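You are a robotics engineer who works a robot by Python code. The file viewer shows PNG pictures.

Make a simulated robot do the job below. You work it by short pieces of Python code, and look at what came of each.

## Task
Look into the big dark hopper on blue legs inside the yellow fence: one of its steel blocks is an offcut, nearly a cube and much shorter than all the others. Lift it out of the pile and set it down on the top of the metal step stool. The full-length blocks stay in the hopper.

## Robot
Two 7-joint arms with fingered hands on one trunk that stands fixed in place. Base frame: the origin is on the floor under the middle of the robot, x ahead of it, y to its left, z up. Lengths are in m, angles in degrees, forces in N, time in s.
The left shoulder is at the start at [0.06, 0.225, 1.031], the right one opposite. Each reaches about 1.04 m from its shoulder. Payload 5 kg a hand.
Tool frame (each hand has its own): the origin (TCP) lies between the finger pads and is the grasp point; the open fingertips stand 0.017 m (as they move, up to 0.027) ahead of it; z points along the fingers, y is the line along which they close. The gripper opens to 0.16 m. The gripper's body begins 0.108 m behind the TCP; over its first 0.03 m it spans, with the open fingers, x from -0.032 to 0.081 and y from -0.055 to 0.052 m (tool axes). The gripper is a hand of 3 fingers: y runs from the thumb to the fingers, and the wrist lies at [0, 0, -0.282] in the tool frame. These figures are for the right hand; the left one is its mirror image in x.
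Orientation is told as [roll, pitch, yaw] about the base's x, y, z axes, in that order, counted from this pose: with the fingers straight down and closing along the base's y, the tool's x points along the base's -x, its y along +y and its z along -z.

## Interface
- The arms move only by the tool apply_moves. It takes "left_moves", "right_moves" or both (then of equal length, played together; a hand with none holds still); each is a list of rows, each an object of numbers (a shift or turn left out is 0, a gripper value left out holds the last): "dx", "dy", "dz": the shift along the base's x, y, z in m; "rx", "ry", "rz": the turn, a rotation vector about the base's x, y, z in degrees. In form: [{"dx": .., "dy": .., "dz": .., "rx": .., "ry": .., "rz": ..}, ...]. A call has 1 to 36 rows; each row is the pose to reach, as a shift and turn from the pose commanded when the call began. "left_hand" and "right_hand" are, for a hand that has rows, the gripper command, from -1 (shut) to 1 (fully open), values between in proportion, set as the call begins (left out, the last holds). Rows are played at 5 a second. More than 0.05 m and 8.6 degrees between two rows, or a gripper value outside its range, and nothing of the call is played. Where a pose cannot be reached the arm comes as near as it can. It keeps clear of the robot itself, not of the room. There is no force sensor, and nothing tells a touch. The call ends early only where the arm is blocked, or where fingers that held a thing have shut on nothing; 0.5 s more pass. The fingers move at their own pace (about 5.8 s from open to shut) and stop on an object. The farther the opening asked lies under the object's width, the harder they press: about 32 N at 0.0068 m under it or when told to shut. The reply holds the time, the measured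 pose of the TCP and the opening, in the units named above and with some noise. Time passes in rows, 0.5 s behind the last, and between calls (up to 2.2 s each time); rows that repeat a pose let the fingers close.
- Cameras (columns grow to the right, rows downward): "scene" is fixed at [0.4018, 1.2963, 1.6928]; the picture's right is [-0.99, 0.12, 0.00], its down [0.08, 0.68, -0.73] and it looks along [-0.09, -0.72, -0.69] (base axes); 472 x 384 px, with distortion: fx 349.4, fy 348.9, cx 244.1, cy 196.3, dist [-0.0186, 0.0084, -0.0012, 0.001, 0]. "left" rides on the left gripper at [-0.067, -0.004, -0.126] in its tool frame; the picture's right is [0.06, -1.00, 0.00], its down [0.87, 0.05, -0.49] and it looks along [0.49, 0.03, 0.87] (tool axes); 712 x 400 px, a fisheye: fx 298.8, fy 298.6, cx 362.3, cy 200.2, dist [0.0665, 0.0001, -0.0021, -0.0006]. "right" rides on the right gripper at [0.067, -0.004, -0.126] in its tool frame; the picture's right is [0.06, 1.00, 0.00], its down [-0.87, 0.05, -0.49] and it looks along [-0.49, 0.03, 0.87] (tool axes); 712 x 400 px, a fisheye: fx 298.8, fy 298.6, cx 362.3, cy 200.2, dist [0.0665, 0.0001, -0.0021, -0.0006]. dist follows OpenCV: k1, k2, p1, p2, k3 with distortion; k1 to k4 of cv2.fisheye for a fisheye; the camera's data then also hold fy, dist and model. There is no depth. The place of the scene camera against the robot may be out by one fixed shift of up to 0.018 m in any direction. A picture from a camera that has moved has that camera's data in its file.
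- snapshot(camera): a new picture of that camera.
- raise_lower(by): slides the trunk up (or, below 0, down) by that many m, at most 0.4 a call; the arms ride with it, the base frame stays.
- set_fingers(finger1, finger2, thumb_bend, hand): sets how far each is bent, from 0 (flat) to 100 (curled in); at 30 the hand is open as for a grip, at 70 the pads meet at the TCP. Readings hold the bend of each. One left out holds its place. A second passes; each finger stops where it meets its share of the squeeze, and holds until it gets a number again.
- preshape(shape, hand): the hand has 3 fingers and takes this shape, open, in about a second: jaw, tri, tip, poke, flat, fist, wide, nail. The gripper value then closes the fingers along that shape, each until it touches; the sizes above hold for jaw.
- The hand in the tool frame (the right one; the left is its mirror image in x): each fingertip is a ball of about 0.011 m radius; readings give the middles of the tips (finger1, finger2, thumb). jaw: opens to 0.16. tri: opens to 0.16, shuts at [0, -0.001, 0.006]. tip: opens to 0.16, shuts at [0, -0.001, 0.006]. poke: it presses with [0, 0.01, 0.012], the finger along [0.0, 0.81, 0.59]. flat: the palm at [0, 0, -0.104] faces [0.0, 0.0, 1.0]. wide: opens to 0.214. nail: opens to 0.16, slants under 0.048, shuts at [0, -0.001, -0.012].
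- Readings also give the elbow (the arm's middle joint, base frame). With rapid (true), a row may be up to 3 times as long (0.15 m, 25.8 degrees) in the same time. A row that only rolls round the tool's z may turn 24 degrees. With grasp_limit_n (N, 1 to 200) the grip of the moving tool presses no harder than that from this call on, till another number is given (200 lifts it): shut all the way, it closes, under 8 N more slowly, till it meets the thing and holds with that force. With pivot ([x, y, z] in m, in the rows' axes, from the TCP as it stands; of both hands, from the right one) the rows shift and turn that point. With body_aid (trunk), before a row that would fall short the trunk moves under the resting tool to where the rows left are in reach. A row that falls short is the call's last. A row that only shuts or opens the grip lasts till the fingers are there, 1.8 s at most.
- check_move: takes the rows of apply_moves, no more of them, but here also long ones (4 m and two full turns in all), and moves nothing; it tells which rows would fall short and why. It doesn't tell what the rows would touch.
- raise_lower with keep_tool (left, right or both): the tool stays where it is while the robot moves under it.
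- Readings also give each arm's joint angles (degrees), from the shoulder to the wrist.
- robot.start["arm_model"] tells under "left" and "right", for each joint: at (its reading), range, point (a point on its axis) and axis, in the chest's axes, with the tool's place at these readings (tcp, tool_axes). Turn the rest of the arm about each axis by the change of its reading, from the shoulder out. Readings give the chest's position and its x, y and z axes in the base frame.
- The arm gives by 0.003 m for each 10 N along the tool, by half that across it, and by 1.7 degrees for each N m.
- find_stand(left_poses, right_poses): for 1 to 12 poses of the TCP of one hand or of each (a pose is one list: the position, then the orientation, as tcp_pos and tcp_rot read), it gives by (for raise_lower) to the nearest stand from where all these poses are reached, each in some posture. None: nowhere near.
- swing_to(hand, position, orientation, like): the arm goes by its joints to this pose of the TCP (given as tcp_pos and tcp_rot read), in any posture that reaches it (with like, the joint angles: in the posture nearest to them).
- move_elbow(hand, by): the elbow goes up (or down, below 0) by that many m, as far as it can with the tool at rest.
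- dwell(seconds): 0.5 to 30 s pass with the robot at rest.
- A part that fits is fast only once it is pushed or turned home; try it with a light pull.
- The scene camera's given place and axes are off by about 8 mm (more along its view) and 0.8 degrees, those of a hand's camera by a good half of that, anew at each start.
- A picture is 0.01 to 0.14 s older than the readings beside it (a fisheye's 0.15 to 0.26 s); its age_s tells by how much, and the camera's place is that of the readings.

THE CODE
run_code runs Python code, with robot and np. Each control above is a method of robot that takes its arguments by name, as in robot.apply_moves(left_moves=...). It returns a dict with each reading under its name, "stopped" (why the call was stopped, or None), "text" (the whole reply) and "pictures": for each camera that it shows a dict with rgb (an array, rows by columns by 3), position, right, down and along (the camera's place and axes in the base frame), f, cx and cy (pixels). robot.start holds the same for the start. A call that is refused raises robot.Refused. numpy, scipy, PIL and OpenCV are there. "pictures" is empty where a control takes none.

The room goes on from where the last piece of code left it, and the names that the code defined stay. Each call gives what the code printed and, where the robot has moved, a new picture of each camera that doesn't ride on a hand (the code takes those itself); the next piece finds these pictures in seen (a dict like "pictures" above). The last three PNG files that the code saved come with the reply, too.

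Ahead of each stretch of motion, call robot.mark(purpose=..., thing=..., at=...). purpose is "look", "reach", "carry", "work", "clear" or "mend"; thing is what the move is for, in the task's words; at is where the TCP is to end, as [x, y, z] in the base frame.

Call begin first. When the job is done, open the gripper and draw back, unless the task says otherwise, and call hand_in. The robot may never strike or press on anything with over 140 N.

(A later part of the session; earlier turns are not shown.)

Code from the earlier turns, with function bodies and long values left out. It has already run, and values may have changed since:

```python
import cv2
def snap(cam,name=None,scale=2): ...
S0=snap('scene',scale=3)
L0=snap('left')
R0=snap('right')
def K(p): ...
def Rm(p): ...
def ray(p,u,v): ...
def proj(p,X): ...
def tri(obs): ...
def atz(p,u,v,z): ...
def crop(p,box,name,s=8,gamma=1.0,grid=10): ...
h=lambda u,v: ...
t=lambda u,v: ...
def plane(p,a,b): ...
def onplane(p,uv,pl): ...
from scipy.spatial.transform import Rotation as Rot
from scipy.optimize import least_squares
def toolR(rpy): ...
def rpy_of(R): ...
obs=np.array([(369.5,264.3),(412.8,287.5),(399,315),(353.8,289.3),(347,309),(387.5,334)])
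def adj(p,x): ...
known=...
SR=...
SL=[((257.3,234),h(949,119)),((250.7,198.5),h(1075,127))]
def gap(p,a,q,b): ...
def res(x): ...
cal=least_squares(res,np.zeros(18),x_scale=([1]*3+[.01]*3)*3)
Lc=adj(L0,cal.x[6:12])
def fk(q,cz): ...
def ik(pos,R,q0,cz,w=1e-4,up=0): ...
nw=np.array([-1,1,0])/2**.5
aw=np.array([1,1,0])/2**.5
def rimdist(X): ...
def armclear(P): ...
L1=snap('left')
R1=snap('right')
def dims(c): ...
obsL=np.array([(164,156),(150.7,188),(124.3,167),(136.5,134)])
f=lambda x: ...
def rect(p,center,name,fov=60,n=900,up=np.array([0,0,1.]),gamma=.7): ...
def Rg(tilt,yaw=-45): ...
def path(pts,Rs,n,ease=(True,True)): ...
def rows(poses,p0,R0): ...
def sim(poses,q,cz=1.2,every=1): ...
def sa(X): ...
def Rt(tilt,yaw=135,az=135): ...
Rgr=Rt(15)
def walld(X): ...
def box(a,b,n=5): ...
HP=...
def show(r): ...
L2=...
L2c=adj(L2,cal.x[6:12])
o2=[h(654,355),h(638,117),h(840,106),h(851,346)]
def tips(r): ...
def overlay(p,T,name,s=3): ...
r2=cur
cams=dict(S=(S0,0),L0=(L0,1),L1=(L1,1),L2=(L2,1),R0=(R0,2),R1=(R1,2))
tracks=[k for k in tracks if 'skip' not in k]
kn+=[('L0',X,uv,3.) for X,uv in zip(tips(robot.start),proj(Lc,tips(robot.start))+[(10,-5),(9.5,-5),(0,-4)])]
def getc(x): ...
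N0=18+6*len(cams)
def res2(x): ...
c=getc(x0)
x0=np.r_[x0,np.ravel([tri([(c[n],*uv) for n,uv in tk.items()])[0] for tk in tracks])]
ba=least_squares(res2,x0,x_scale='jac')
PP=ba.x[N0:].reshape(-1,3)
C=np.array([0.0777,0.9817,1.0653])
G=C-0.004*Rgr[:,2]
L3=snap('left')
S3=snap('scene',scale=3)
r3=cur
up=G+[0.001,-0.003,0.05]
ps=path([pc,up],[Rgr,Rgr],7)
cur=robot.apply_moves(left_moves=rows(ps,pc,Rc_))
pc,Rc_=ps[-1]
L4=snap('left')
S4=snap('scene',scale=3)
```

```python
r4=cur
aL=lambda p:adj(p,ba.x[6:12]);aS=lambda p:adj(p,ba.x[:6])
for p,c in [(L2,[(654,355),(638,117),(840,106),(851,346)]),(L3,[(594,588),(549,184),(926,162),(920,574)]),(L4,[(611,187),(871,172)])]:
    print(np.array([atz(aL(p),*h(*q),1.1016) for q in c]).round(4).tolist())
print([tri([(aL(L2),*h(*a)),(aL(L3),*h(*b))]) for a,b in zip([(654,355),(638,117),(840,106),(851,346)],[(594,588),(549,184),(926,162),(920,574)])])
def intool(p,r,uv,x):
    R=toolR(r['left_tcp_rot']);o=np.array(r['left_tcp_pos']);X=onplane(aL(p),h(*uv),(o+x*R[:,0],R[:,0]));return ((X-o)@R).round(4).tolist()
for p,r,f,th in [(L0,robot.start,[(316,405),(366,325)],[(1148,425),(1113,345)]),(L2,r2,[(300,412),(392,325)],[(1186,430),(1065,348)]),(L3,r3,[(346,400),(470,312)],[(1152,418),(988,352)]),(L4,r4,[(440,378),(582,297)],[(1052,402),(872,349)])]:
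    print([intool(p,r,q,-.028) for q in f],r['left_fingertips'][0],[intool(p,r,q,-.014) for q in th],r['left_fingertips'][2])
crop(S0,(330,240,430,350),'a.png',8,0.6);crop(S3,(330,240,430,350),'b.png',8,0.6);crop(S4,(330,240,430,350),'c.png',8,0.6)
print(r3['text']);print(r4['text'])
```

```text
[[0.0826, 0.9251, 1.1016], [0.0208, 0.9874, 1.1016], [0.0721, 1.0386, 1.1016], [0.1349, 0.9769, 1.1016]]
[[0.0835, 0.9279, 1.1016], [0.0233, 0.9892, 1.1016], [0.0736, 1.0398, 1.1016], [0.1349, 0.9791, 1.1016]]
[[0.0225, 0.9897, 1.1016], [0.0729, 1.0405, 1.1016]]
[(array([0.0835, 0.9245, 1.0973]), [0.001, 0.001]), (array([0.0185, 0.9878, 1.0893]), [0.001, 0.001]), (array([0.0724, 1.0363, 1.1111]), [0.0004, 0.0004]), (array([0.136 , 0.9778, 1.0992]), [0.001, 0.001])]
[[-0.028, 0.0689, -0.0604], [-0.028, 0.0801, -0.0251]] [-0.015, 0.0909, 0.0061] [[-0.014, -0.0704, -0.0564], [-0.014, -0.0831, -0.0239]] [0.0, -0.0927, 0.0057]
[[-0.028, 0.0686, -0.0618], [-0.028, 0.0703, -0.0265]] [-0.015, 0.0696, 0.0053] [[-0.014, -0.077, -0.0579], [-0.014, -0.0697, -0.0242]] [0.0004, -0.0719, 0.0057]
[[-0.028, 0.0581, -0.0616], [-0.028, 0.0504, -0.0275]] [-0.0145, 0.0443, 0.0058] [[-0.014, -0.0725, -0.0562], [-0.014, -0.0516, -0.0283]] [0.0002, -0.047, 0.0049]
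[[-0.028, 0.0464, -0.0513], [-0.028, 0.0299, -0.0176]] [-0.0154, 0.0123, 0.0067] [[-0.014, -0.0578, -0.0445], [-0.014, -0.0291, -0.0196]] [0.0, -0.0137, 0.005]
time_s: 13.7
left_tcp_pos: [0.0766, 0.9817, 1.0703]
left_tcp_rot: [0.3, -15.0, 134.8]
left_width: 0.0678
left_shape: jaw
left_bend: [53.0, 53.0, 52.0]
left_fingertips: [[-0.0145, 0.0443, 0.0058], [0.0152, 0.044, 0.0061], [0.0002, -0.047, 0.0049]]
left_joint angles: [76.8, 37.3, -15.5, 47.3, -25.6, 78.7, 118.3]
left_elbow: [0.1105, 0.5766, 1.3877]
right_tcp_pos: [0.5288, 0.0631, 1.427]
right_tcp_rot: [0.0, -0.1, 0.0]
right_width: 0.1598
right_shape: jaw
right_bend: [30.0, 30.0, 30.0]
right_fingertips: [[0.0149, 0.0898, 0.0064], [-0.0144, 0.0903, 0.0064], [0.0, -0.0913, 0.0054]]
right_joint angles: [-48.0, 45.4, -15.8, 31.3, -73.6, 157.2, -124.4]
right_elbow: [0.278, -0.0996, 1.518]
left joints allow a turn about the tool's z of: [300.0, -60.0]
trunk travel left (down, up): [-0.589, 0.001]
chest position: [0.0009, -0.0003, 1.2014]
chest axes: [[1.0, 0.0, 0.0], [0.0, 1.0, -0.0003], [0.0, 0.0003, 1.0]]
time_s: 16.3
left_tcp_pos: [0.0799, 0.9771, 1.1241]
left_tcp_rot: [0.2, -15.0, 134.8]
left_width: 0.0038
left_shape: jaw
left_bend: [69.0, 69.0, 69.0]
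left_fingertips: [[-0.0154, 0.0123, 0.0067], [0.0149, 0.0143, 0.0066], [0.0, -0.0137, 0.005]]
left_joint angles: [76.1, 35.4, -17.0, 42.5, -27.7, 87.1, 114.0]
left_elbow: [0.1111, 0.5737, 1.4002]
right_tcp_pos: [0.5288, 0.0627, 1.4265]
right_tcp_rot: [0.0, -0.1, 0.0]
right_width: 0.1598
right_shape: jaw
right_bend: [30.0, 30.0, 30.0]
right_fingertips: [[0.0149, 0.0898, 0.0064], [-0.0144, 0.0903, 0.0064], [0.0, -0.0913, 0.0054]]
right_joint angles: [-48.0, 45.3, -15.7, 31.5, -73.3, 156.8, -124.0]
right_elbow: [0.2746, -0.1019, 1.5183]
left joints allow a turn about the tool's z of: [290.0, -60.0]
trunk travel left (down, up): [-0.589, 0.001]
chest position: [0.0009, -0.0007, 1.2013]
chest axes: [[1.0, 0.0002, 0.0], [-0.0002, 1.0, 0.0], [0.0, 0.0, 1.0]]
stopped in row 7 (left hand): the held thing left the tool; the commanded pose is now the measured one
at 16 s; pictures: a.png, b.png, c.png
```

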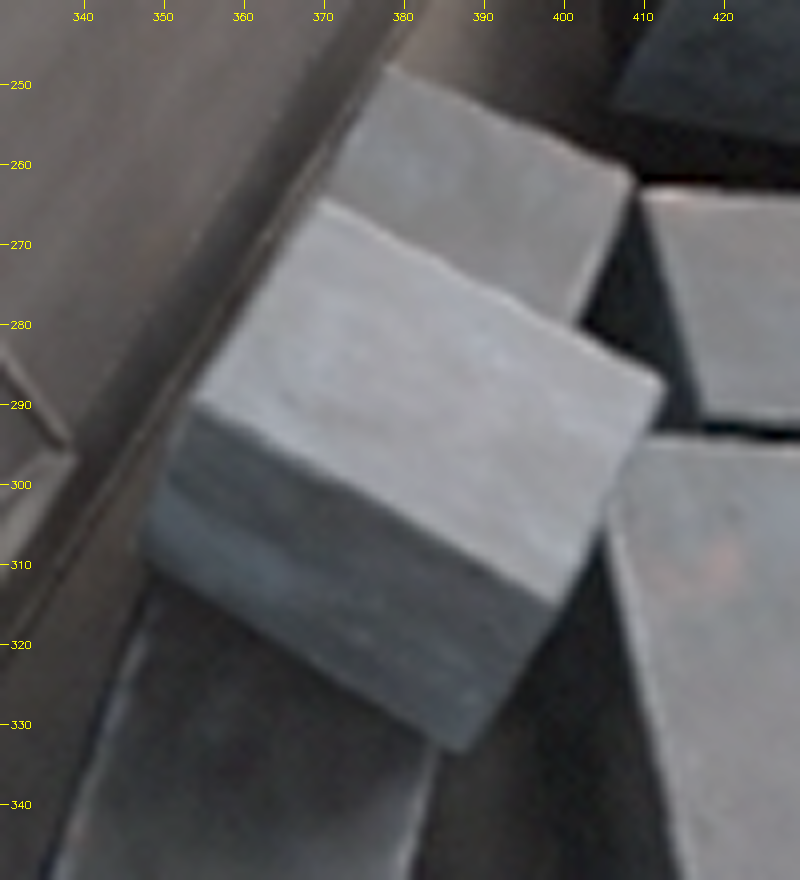

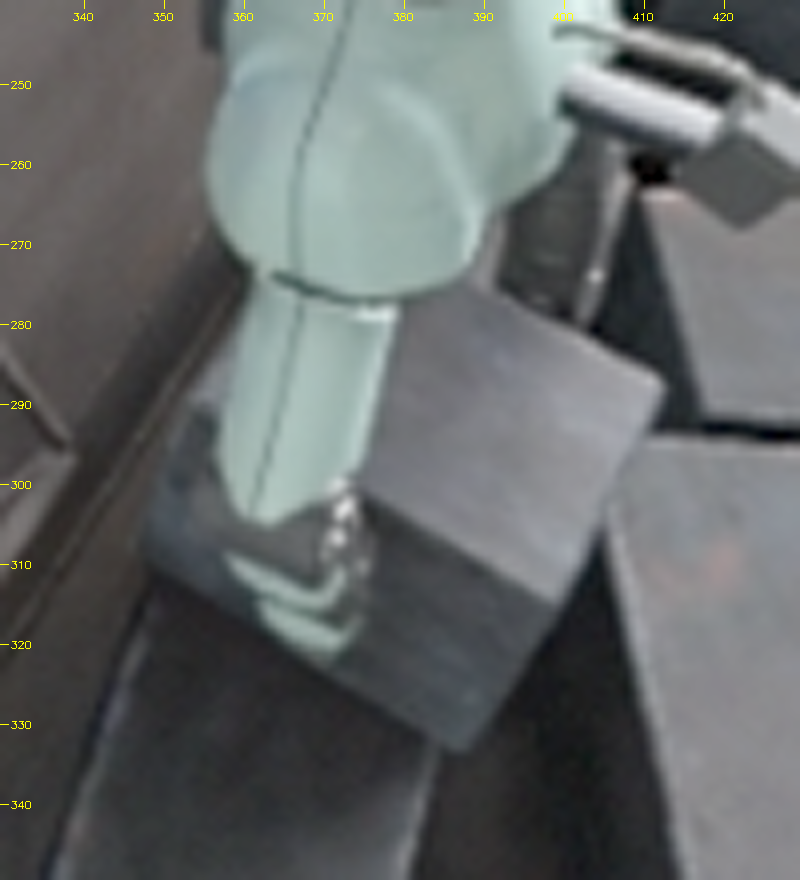

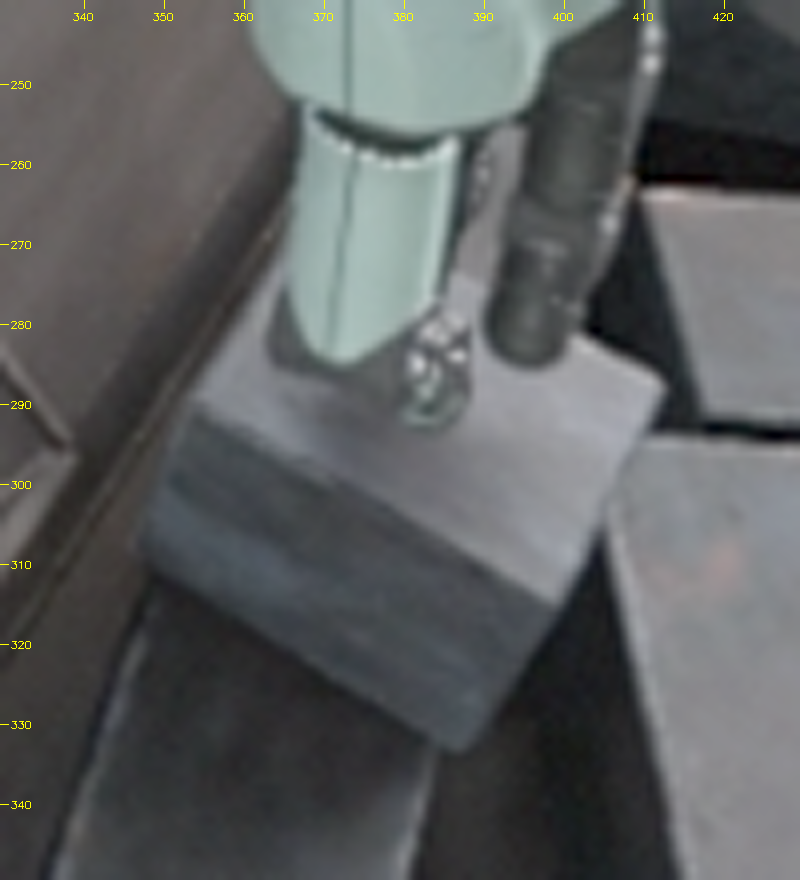

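```python
def avg(n=25):
    rs=[robot.snapshot(camera='left') for _ in range(n)]
    P=np.array([r['pictures']['left']['position'] for r in rs])
    out={'cam':P.mean(0).round(4),'sd':P.std(0).round(4)}
    for k in ['left_tcp_pos','left_tcp_rot','left_width','left_fingertips','left_joint angles']:
        if k in rs[0]:out[k]=np.mean([r[k] for r in rs],0).round(4).tolist()
    return out
print(avg(5))
pc=np.array([0.0796,0.9773,1.1238]);Rc_=toolR(cur['left_tcp_rot'])
C=np.array([0.0786,0.9835,1.0655]);G=np.array([0.0786,0.9835,1.057])
robot.mark(purpose="mend",thing="offcut steel block",at=G.tolist())
a=np.array([0.0795,0.981,1.131])
ps=path([pc,a],[Rc_,Rgr],12)
cur=robot.apply_moves(left_moves=rows(ps,pc,Rc_),left_hand=0.25);show(cur);pc,Rc_=ps[-1]
L5=snap('left')
```

```text
{'cam': array([0.0611, 1.0047, 1.2622]), 'sd': array([0., 0., 0.])}
None {'time_s': 20.6, 'left_tcp_pos': [0.0787, 0.9809, 1.1286], 'left_tcp_rot': [0.2, -15.0, 134.8], 'left_width': 0.0997, 'left_shape': 'jaw', 'left_bend': [45.0, 45.0, 45.0], 'left_fingertips': [[-0.0151, 0.0599, 0.0074], [0.0148, 0.0601, 0.0057], [-0.0003, -0.0624, 0.0045]], 'left_joint angles': [76.4, 36.3, -17.2, 39.7, -28.1, 89.4, 112.7], 'left_elbow': [0.1132, 0.5763, 1.3942], "left joints allow a turn about the tool's z of": [290.0, -60.0], 'chest position': [0.001, -0.0004, 1.2014]}
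left {'position': array([0.0596, 1.0078, 1.2675]), 'right': array([ 0.7494,  0.6617, -0.0199]), 'down': array([ 0.6443, -0.7222,  0.2514]), 'along': array([ 0.1521, -0.2013, -0.9676]), 'f': 298.8, 'cx': 362.3, 'cy': 200.2, 'fy': 298.6, 'dist': array([ 0.0665,  0.0001, -0.0021, -0.0006]), 'model': 'fisheye', 'age_s': 0.174}
at 21 s; pictures: scene, left.png
```

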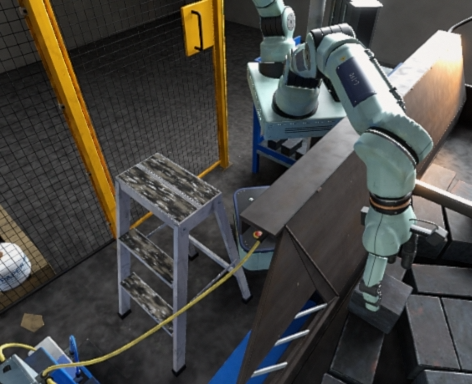

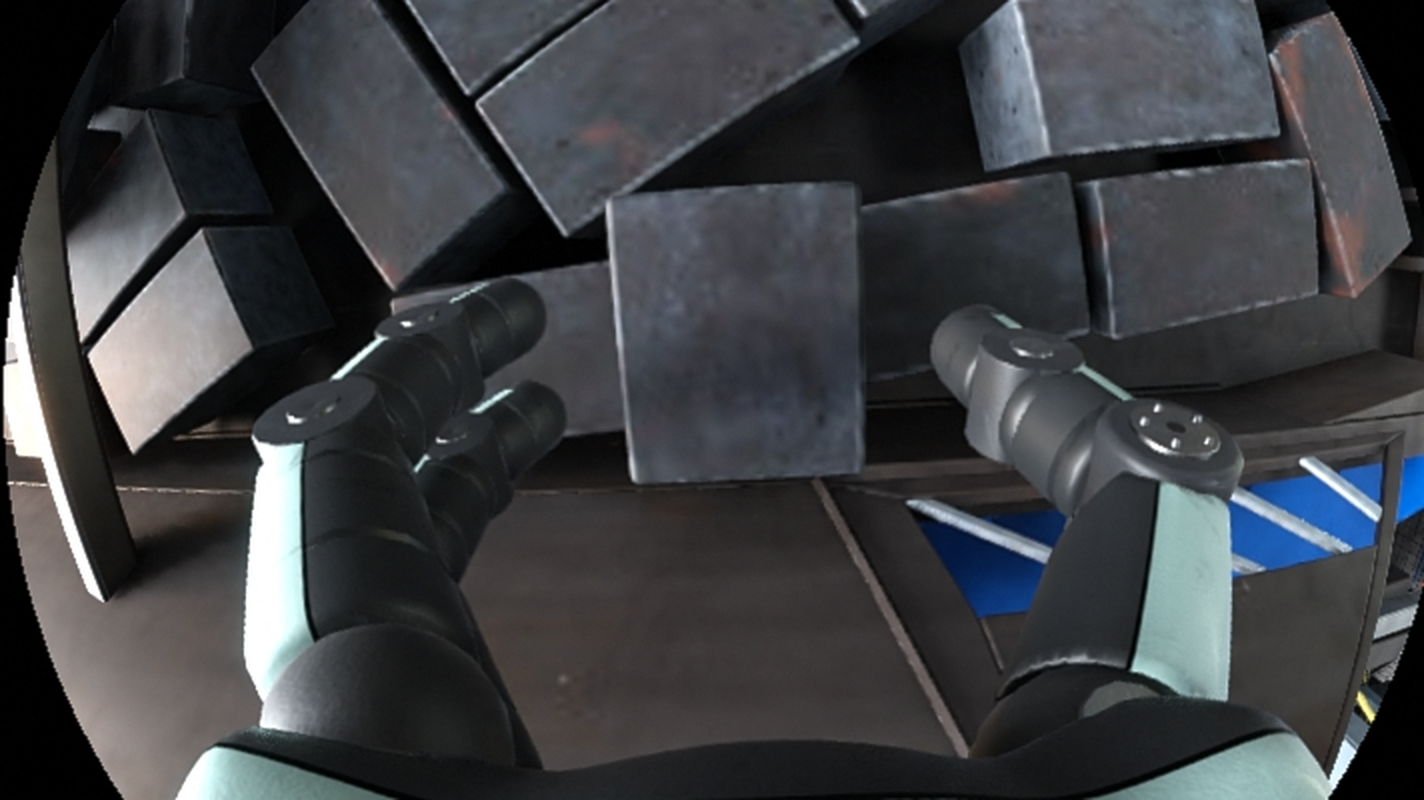

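```python
G=np.array([0.0792,0.9832,1.0585])
ps=path([pc,G],[Rgr,Rgr],6)
robot.mark(purpose="mend",thing="offcut steel block",at=G.tolist())
cur=robot.apply_moves(left_moves=rows(ps,pc,Rc_));show(cur);pc,Rc_=ps[-1]
if cur['stopped'] is None and np.linalg.norm(np.array(cur['left_tcp_pos'])-G)<0.005:
    cur=robot.apply_moves(left_moves=[{}],left_hand=-1,grasp_limit_n=100);show(cur)
    cur=robot.dwell(seconds=1.5);show(cur)
r6=cur;L6=snap('left');S6=snap('scene',scale=3)
```

```text
None {'time_s': 22.0, 'left_tcp_pos': [0.0798, 0.984, 1.0572], 'left_tcp_rot': [0.2, -15.0, 134.8], 'left_width': 0.0997, 'left_shape': 'jaw', 'left_bend': [45.0, 45.0, 45.0], 'left_fingertips': [[-0.0151, 0.0599, 0.0074], [0.0148, 0.0601, 0.0057], [-0.0003, -0.0624, 0.0045]], 'left_joint angles': [76.2, 38.4, -16.9, 47.2, -23.9, 77.4, 118.5], 'left_elbow': [0.1173, 0.5819, 1.3793], "left joints allow a turn about the tool's z of": [300.0, -60.0], 'chest position': [0.0009, -0.0002, 1.2014]}
None {'time_s': 24.3, 'left_tcp_pos': [0.08, 0.9843, 1.0568], 'left_tcp_rot': [0.2, -15.0, 134.8], 'left_width': 0.0686, 'left_shape': 'jaw', 'left_bend': [51.0, 52.0, 54.0], 'left_fingertips': [[-0.0148, 0.0476, 0.0047], [0.0146, 0.0479, 0.0064], [-0.0005, -0.043, 0.0046]], 'left_joint angles': [76.2, 38.5, -16.9, 47.1, -24.0, 77.5, 118.6], 'left_elbow': [0.1173, 0.5819, 1.3793], "left joints allow a turn about the tool's z of": [300.0, -60.0], 'chest position': [0.001, -0.0002, 1.2013]}
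None {'time_s': 25.8, 'left_tcp_pos': [0.08, 0.9844, 1.0567], 'left_tcp_rot': [0.3, -15.0, 134.8], 'left_width': 0.0685, 'left_shape': 'jaw', 'left_bend': [51.0, 52.0, 54.0], 'left_fingertips': [[-0.0148, 0.0476, 0.0047], [0.0146, 0.0479, 0.0064], [0.0, -0.043, 0.0039]], 'left_joint angles': [76.2, 38.5, -16.9, 47.1, -24.0, 77.5, 118.6], 'left_elbow': [0.1142, 0.5841, 1.3822], 'chest position': [0.001, -0.0001, 1.2014]}
left {'position': array([0.0619, 1.0114, 1.1953]), 'right': array([ 0.7495,  0.6615, -0.0225]), 'down': array([ 0.6447, -0.7221,  0.2508]), 'along': array([ 0.1498, -0.2026, -0.9678]), 'f': 298.8, 'cx': 362.3, 'cy': 200.2, 'fy': 298.6, 'dist': array([ 0.0665,  0.0001, -0.0021, -0.0006]), 'model': 'fisheye', 'age_s': 0.18}
scene {'position': array([0.4018, 1.2963, 1.6928]), 'right': array([-0.9929,  0.1189,  0.    ]), 'down': array([ 0.0818,  0.6832, -0.7256]), 'along': array([-0.0863, -0.7205, -0.6881]), 'f': 349.4, 'cx': 244.1, 'cy': 196.3, 'fy': 348.9, 'dist': array([-0.0186,  0.0084, -0.0012,  0.001 ,  0.    ]), 'model': 'radial', 'age_s': 0.04}
at 26 s; pictures: scene, left.png, scene.png
```

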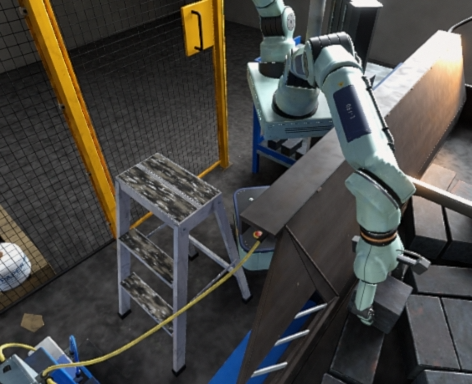

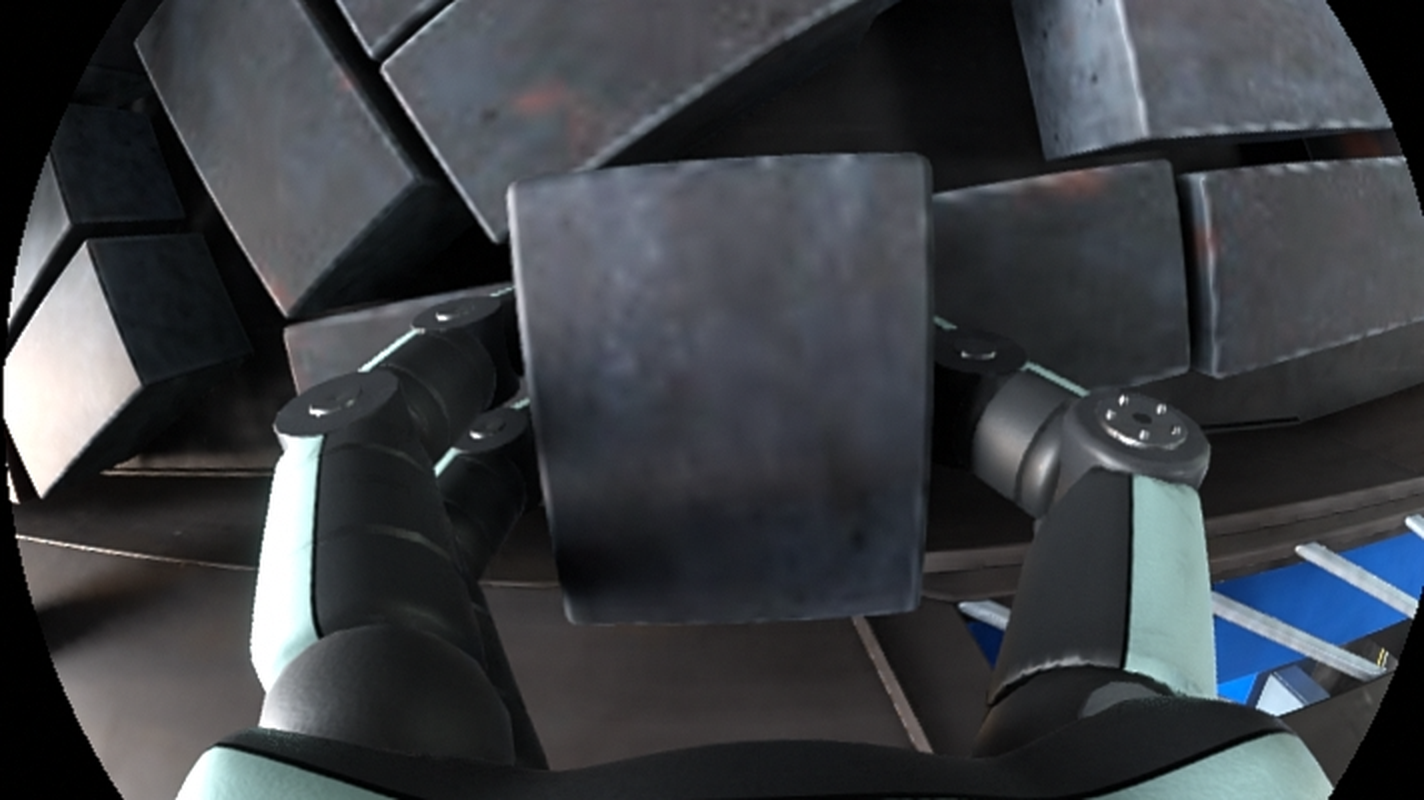

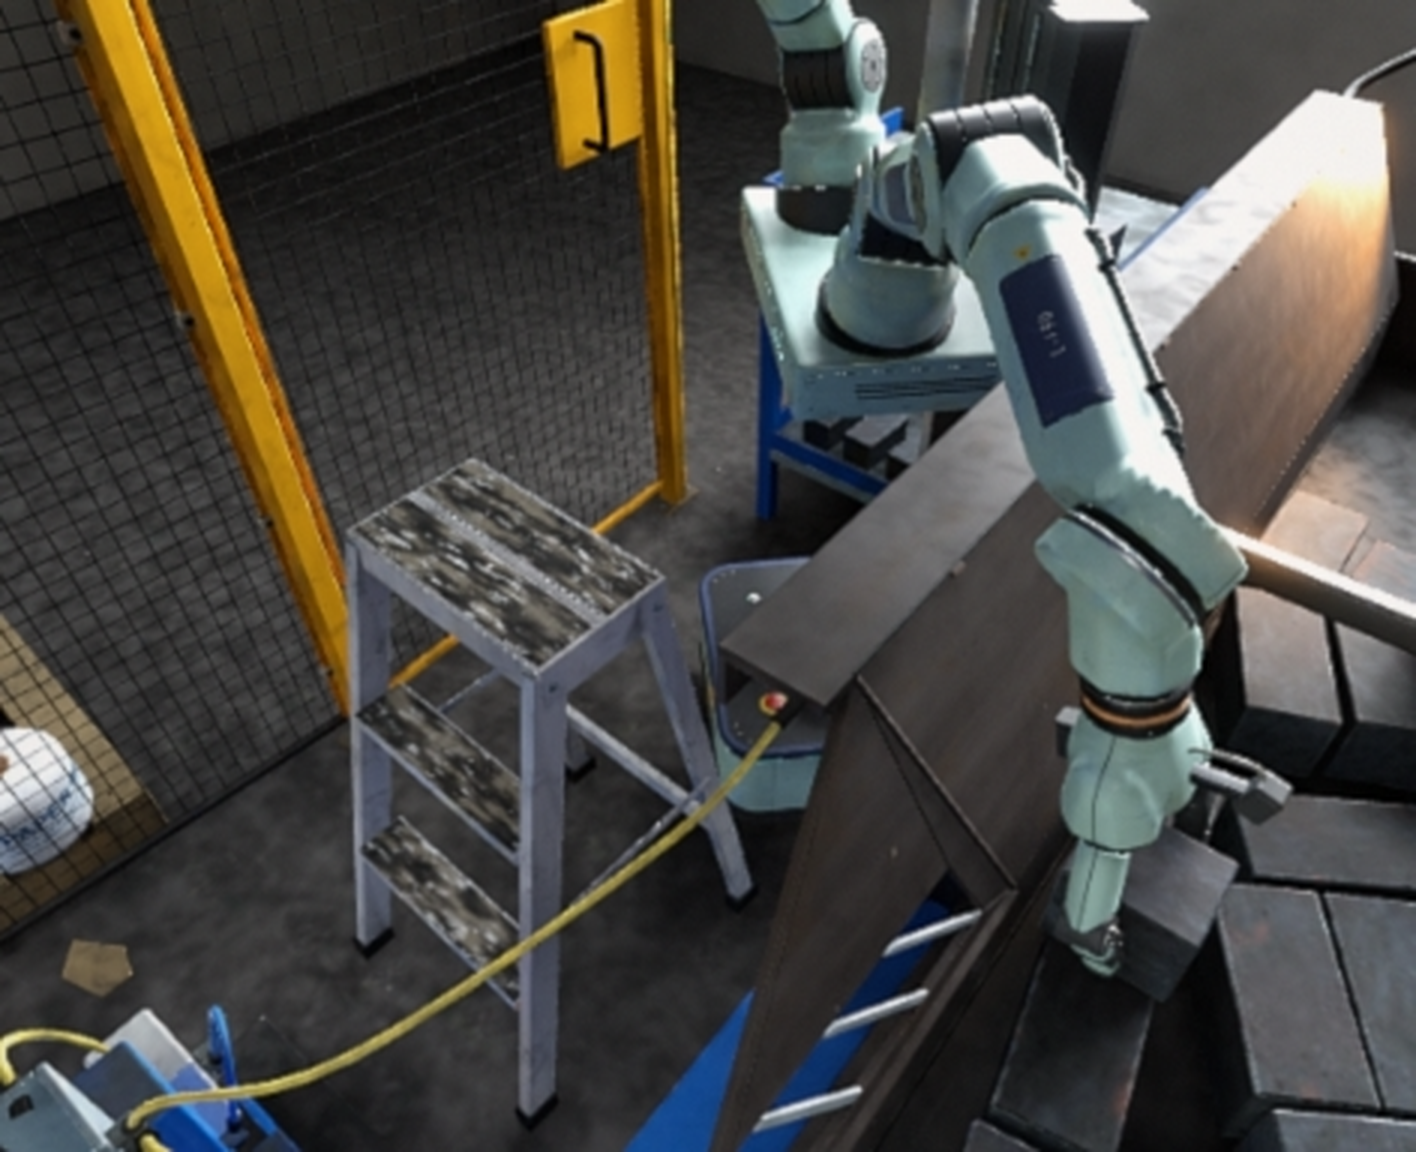

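```python
def gray(p): return cv2.cvtColor(np.asarray(p['rgb']).astype(np.uint8),cv2.COLOR_RGB2GRAY)
def relmove(pa,pb,boxes,z):
    # motion of a horizontal patch (height z in picture pa) against the camera, in base axes as at pa
    ga,gb=gray(pa),gray(pb);m=np.zeros_like(ga)
    for x0,y0,x1,y1 in boxes:m[y0:y1,x0:x1]=255
    gb=np.clip(gb*(ga[m>0].mean()/gb[m>0].mean()),0,255).astype(np.uint8)
    f=cv2.goodFeaturesToTrack(ga,150,0.003,6,mask=m,blockSize=7)
    g,stt,_=cv2.calcOpticalFlowPyrLK(ga,gb,f,None,winSize=(25,25),maxLevel=3)
    f=f[stt[:,0]==1,0];g=g[stt[:,0]==1,0];A=aL(pa)
    X=np.array([atz(A,*q,z) for q in f]);c=X.mean(0)
    r=least_squares(lambda x:(proj(A,Rot.from_rotvec(x[3:],degrees=True).apply(X-c)+c+x[:3])-g).ravel(),np.zeros(6),x_scale=[.001]*3+[1]*3,loss='cauchy',f_scale=.5)
    return (r.x[:3]*1000).round(1),r.x[3:].round(1),round(float(np.median(np.abs(r.fun))),2)
BLK=[(285,105,450,290)];BG=[(90,5,240,130),(490,5,690,165)]
up=G+[0,0,0.015]
robot.mark(purpose="carry",thing="offcut steel block",at=up.tolist())
for k in range(2):
    cur=robot.apply_moves(left_moves=[{'dz':0.0015*(i+1)} for i in range(5)]);show(cur);pc=pc+[0,0,.0075]
    L7=snap('left');print('block',relmove(L6,L7,BLK,1.1016),'bg',relmove(L6,L7,BG,1.03))
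S7=robot.snapshot(camera='scene')['pictures']['scene']
crop(S6,(330,240,430,350),'a.png',8,0.6);crop(S7,(330,240,430,350),'b.png',8,0.6)
```

```text
None {'time_s': 27.0, 'left_tcp_pos': [0.0799, 0.9844, 1.0573], 'left_tcp_rot': [0.4, -14.6, 134.9], 'left_width': 0.0685, 'left_shape': 'jaw', 'left_bend': [51.0, 52.0, 54.0], 'left_fingertips': [[-0.0148, 0.0476, 0.0047], [0.0146, 0.0479, 0.0064], [-0.0002, -0.0426, 0.0044]], 'left_joint angles': [76.2, 38.4, -16.9, 47.0, -23.9, 77.9, 118.2], 'left_elbow': [0.1161, 0.5811, 1.3813], "left joints allow a turn about the tool's z of": [300.0, -60.0], 'chest position': [0.0004, 0.002, 1.2012]}
left {'position': array([0.0617, 1.0116, 1.1953]), 'right': array([ 0.7485,  0.6628, -0.0228]), 'down': array([ 0.6453, -0.7199,  0.2557]), 'along': array([ 0.1531, -0.2061, -0.9664]), 'f': 298.8, 'cx': 362.3, 'cy': 200.2, 'fy': 298.6, 'dist': array([ 0.0665,  0.0001, -0.0021, -0.0006]), 'model': 'fisheye', 'age_s': 0.175}
block (array([ 0. , -0.1, -0.5]), array([ 0.8, -0.3, -0. ]), 0.18) bg (array([ 0. ,  0.2, -0.1]), array([ 0.1,  0.1, -0. ]), 0.08)
None {'time_s': 28.2, 'left_tcp_pos': [0.0805, 0.9853, 1.0614], 'left_tcp_rot': [0.0, -14.7, 135.0], 'left_width': 0.0689, 'left_shape': 'jaw', 'left_bend': [51.0, 51.0, 54.0], 'left_fingertips': [[-0.0148, 0.0476, 0.0047], [0.0146, 0.0479, 0.0064], [-0.0002, -0.0426, 0.0044]], 'left_joint angles': [76.2, 38.1, -17.0, 46.9, -23.8, 78.3, 118.1], 'left_elbow': [0.1143, 0.5804, 1.3821], "left joints allow a turn about the tool's z of": [300.0, -60.0], 'chest position': [0.0004, 0.0017, 1.2011]}
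left {'position': array([0.0595, 1.012 , 1.2   ]), 'right': array([ 0.7482,  0.6634, -0.0175]), 'down': array([ 0.6447, -0.7203,  0.256 ]), 'along': array([ 0.1572, -0.2028, -0.9665]), 'f': 298.8, 'cx': 362.3, 'cy': 200.2, 'fy': 298.6, 'dist': array([ 0.0665,  0.0001, -0.0021, -0.0006]), 'model': 'fisheye', 'age_s': 0.188}
block (array([ 0.4, -0.4, -5.2]), array([ 1.4,  0.5, -0.3]), 0.29) bg (array([ 0.4, -0.4, -4.8]), array([-0. ,  0.3, -0.1]), 0.19)
at 28 s; pictures: scene, left.png, a.png, b.png
```

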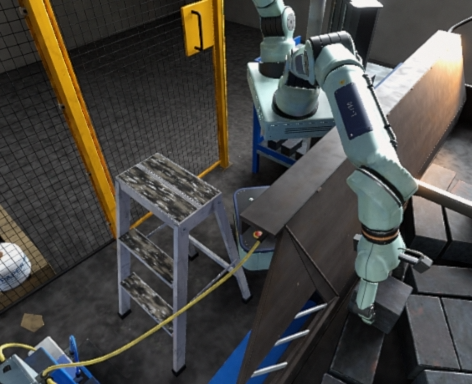

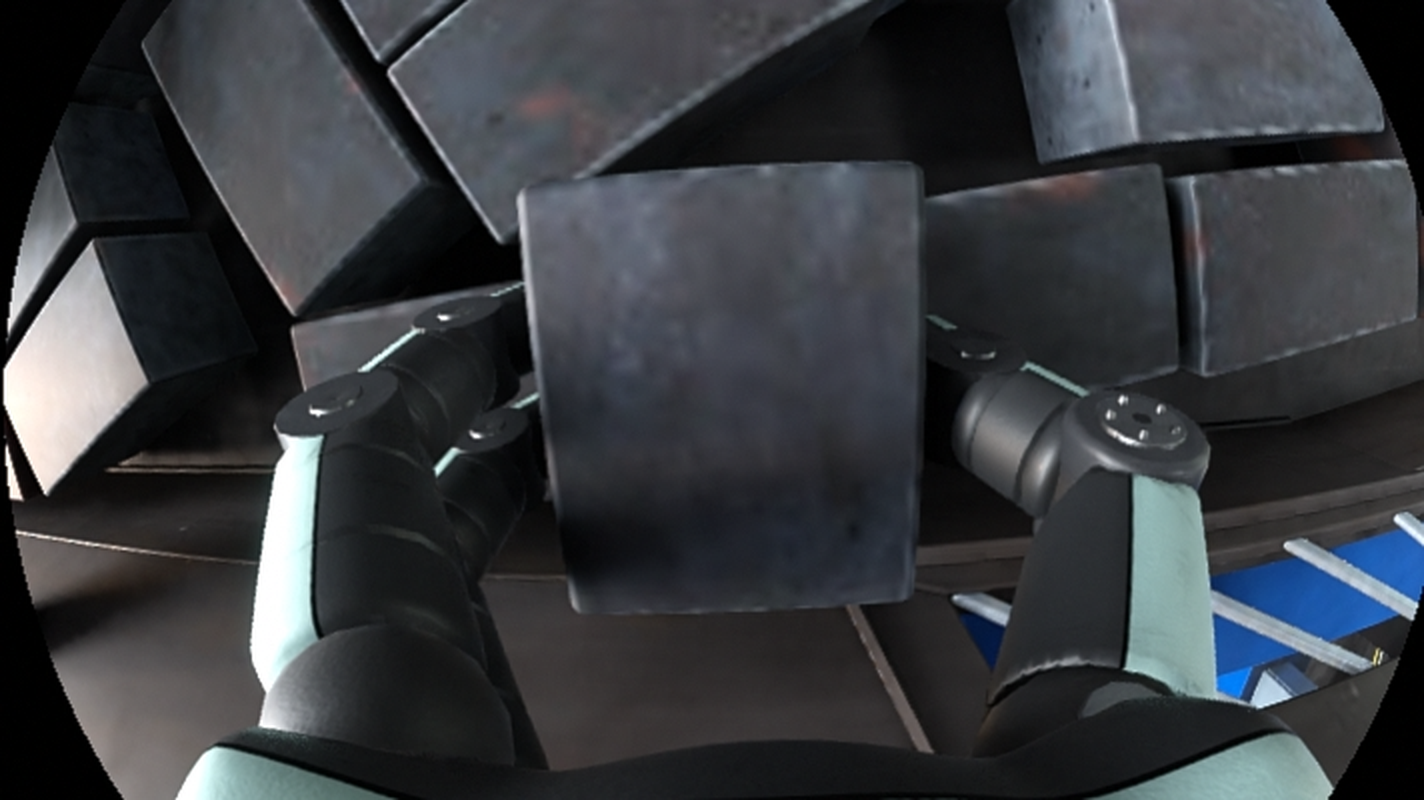

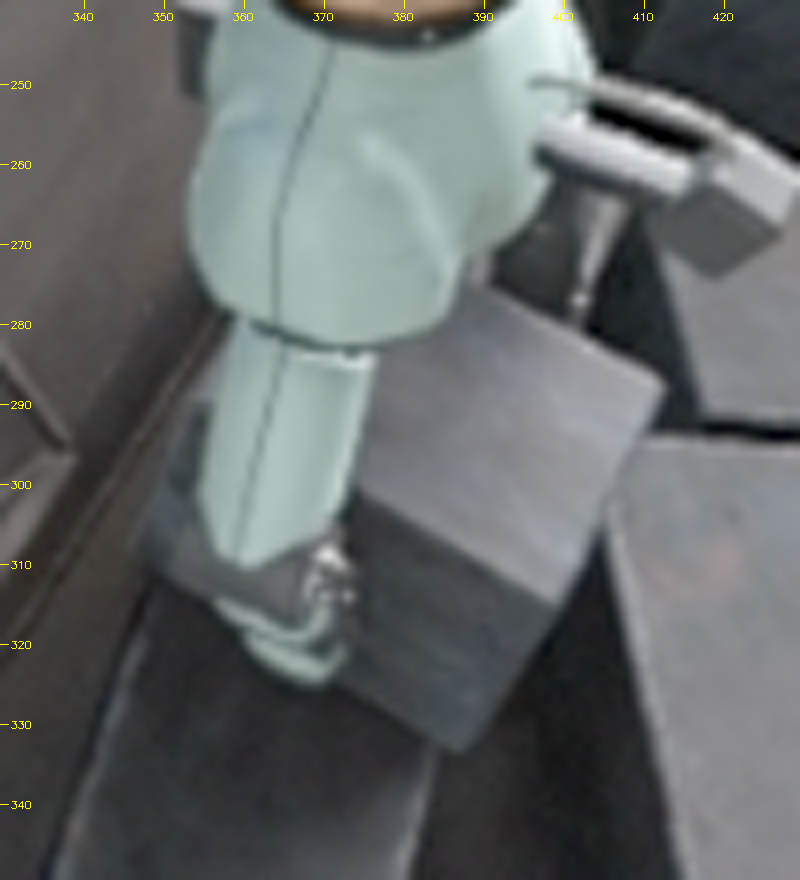

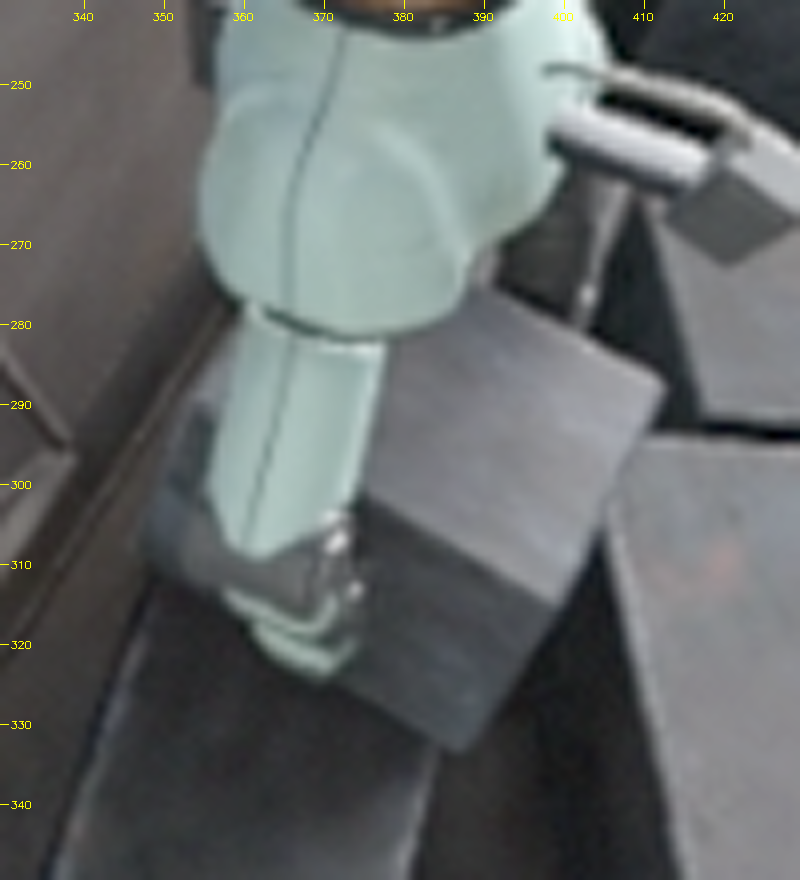

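```python
r7=cur;print(r6['chest axes'],r7['chest axes'])
print('under',[sa(atz(aL(L2),*h(*q),1.03)) for q in [(439,226),(640,190),(650,342),(497,358),(845,146),(1027,118),(1052,258),(855,297),(597,171),(690,108)]],sa(C))
print('bar',sa(tri([(aL(L2),*h(150,508)),(aL(L5),*h(104,601)),(aS(S0),395.5,175)])[0]))
def rimdist(X):
    X=np.atleast_2d(X);s=X@nw;ds=np.maximum(np.maximum(0.545/2**.5-s,s-0.657/2**.5),0);dz=np.maximum(X[:,2]-1.253,0)
    return np.hypot(ds,dz)
def Rl(th): return Rot.from_rotvec(-nw*np.radians(th)).as_matrix()
def Rz(a): return Rot.from_euler('z',a,degrees=True).as_matrix()
E=C-0.0357*aw-[0,0,0.0357]
T0=G+[0,0,0.0048]
for yw in [0,-10,-20]:
  q=np.array(cur['left_joint angles'])
  for th in [10,20,30,35,40,45,50]:
    W=Rz(yw*th/40)@Rl(th);R=W@Rgr;p=E+W@(T0-E)
    q,e=ik(p,R,q,1.2,w=1e-3);P,_=fk(q,1.2)
    print(yw,th,p.round(3),q.round(),'el',P[3].round(3),'wr',sa(P[5]),armclear(P),round(walld(P[5]),3),'tip z',(p+R@[.0146,.046,.0064])[2].round(4))
```

```text
[[1.0, 0.0, -0.0001], [0.0, 1.0, -0.0005], [0.0001, 0.0005, 1.0]] [[1.0, 0.0001, -0.0003], [-0.0001, 1.0, -0.002], [0.0003, 0.002, 1.0]]
under [array([0.201, 0.594, 1.03 ]), array([0.207, 0.701, 1.03 ]), array([0.133, 0.7  , 1.03 ]), array([0.13 , 0.619, 1.03 ]), array([0.223, 0.8  , 1.03 ]), array([0.239, 0.894, 1.03 ]), array([0.168, 0.907, 1.03 ]), array([0.15 , 0.802, 1.03 ]), array([0.218, 0.68 , 1.03 ]), array([0.245, 0.727, 1.03 ])] [0.182 0.751 1.066]
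bar [0.075 0.414 1.107]
0 10 [0.075 0.979 1.069] [ 79.  29. -13.  63. -13.  59. 122.] el [0.095 0.552 1.434] wr [0.109 0.698 1.337] [0.166, 0.116, 0.12] 0.137 tip z 1.0512
0 20 [0.07  0.974 1.074] [ 85.  23.  -8.  76.   0.  43. 119.] el [0.07  0.528 1.466] wr [0.109 0.645 1.329] [0.179, 0.116, 0.119] 0.132 tip z 1.0485
0 30 [0.064 0.968 1.077] [ 97.  20.   4.  86.  19.  30. 106.] el [0.041 0.51  1.485] wr [0.109 0.594 1.312] [0.183, 0.108, 0.115] 0.122 tip z 1.0451
0 35 [0.061 0.965 1.078] [107.  19.  13.  90.  32.  24.  95.] el [0.021 0.503 1.49 ] wr [0.109 0.569 1.301] [0.18, 0.102, 0.112] 0.116 tip z 1.0433
0 40 [0.058 0.962 1.079] [118.  20.  26.  94.  47.  20.  80.] el [-0.004  0.496  1.492] wr [0.109 0.546 1.287] [0.175, 0.095, 0.107] 0.108 tip z 1.0413
0 45 [0.055 0.959 1.079] [129.  21.  37.  97.  66.  18.  60.] el [-0.032  0.491  1.489] wr [0.109 0.525 1.271] [0.168, 0.088, 0.103] 0.099 tip z 1.0393
0 50 [0.052 0.956 1.079] [129.  21.  34. 100.  87.  24.  37.] el [-0.034  0.491  1.489] wr [0.109 0.504 1.254] [0.167, 0.079, 0.102] 0.089 tip z 1.0372
-10 10 [0.076 0.978 1.069] [ 80.  29. -12.  64. -13.  58. 119.] el [0.092 0.551 1.436] wr [0.11  0.694 1.337] [0.167, 0.117, 0.121] 0.137 tip z 1.0512
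-10 20 [0.071 0.972 1.074] [ 88.  23.  -5.  76.   2.  44. 111.] el [0.063 0.529 1.466] wr [0.115 0.638 1.329] [0.177, 0.119, 0.124] 0.137 tip z 1.0485
-10 30 [0.065 0.966 1.077] [102.  21.   8.  84.  23.  35.  93.] el [0.028 0.514 1.48 ] wr [0.125 0.585 1.312] [0.176, 0.117, 0.129] 0.136 tip z 1.0451
-10 35 [0.062 0.964 1.078] [110.  21.  15.  87.  34.  33.  81.] el [0.009 0.509 1.482] wr [0.132 0.56  1.301] [0.172, 0.114, 0.132] 0.135 tip z 1.0433
-10 40 [0.059 0.961 1.079] [118.  22.  22.  89.  45.  33.  68.] el [-0.012  0.505  1.481] wr [0.139 0.536 1.287] [0.166, 0.111, 0.136] 0.133 tip z 1.0413
-10 45 [0.055 0.959 1.079] [124.  23.  28.  91.  55.  35.  55.] el [-0.032  0.503  1.477] wr [0.147 0.514 1.271] [0.159, 0.108, 0.142] 0.131 tip z 1.0393
-10 50 [0.052 0.956 1.079] [129.  25.  32.  93.  62.  38.  44.] el [-0.051  0.503  1.47 ] wr [0.156 0.493 1.254] [0.151, 0.105, 0.149] 0.129 tip z 1.0372
-20 10 [0.076 0.977 1.069] [ 81.  29. -11.  65. -12.  58. 116.] el [0.089 0.55  1.438] wr [0.111 0.691 1.337] [0.167, 0.117, 0.121] 0.138 tip z 1.0512
-20 20 [0.072 0.971 1.074] [ 91.  23.  -2.  75.   4.  45. 104.] el [0.055 0.529 1.465] wr [0.122 0.633 1.329] [0.174, 0.123, 0.129] 0.143 tip z 1.0485
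-20 30 [0.066 0.965 1.077] [105.  22.  10.  81.  24.  40.  82.] el [0.017 0.519 1.473] wr [0.143 0.579 1.312] [0.168, 0.124, 0.143] 0.15 tip z 1.0451
-20 35 [0.063 0.962 1.078] [112.  23.  16.  83.  32.  41.  70.] el [-0.003  0.517  1.472] wr [0.156 0.554 1.301] [0.162, 0.124, 0.153] 0.155 tip z 1.0433
-20 40 [0.059 0.96  1.079] [118.  25.  21.  84.  39.  44.  60.] el [-0.023  0.517  1.466] wr [0.171 0.531 1.287] [0.153, 0.124, 0.165] 0.159 tip z 1.0413
-20 45 [0.055 0.958 1.079] [123.  27.  25.  83.  43.  49.  51.] el [-0.043  0.518  1.457] wr [0.187 0.511 1.271] [0.142, 0.123, 0.174] 0.164 tip z 1.0393
-20 50 [0.051 0.957 1.079] [127.  30.  28.  82.  45.  54.  44.] el [-0.064  0.522  1.444] wr [0.205 0.493 1.254] [0.129, 0.121, 0.176] 0.169 tip z 1.0372
at 28 s; pictures: none, as the robot has not moved
```

```python
def tippose(th,pre,yaw=None):
    if yaw is None: yaw=-10*(th/35)**2
    W=Rz(yaw)@Rl(th);return E+W@(T0-E)+[0,0,pre],W@Rgr
ps=[tippose(th,pr) for th,pr in [(0.3,.007),(1,.0045),(2.5,.004),(4.5,.004),(7,.004),(9.5,.0043),(12,.0047),(14.5,.005),(17,.0055),(19.5,.006),(21.5,.0065),(23,.007)]]
rw=rows(ps,pc,Rc_);ck=robot.check_move(left_moves=rw)['text'];print(ck)
if ck.startswith('every'):
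    robot.mark(purpose="carry",thing="offcut steel block",at=ps[-1][0].tolist())
    cur=robot.apply_moves(left_moves=rw);show(cur);pc,Rc_=ps[-1];print(pc,rpy_of(Rc_))
    L8=snap('left');print('block',relmove(L7,L8,BLK,1.1016));S8=snap('scene',scale=3)
```

```text
every row is in reach
left fingertips at the last pose, as now bent (base frame): [[0.025, 0.955, 1.059], [0.046, 0.935, 1.052], [0.099, 1.0, 1.092]]
None {'time_s': 31.0, 'left_tcp_pos': [0.069, 0.9736, 1.0811], 'left_tcp_rot': [-22.3, -14.2, 136.5], 'left_width': 0.0701, 'left_shape': 'jaw', 'left_bend': [52.0, 51.0, 54.0], 'left_fingertips': [[-0.015, 0.0466, 0.006], [0.0155, 0.0495, 0.0063], [0.0004, -0.0457, 0.0048]], 'left_joint angles': [89.4, 22.2, -3.8, 76.9, 4.1, 42.0, 110.9], 'left_elbow': [0.061, 0.5238, 1.4702], "left joints allow a turn about the tool's z of": [310.0, -110.0], 'chest position': [0.0016, 0.0009, 1.2008]}
[0.06891357 0.9707898  1.0816689 ] [-23.72302373 -13.78293401 136.6585022 ]
left {'position': array([0.0122, 0.9657, 1.2107]), 'right': array([0.7463, 0.5643, 0.3529]), 'down': array([ 0.5256, -0.825 ,  0.2078]), 'along': array([ 0.4084,  0.0304, -0.9123]), 'f': 298.8, 'cx': 362.3, 'cy': 200.2, 'fy': 298.6, 'dist': array([ 0.0665,  0.0001, -0.0021, -0.0006]), 'model': 'fisheye', 'age_s': 0.193}
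block (array([ 2.7,  4.8, -3.4]), array([-7.5, 10.6, -0.7]), 9.25)
scene {'position': array([0.4018, 1.2963, 1.6928]), 'right': array([-0.9929,  0.1189,  0.    ]), 'down': array([ 0.0818,  0.6832, -0.7256]), 'along': array([-0.0863, -0.7205, -0.6881]), 'f': 349.4, 'cx': 244.1, 'cy': 196.3, 'fy': 348.9, 'dist': array([-0.0186,  0.0084, -0.0012,  0.001 ,  0.    ]), 'model': 'radial', 'age_s': 0.02}
at 31 s; pictures: scene, left.png, scene.png
```

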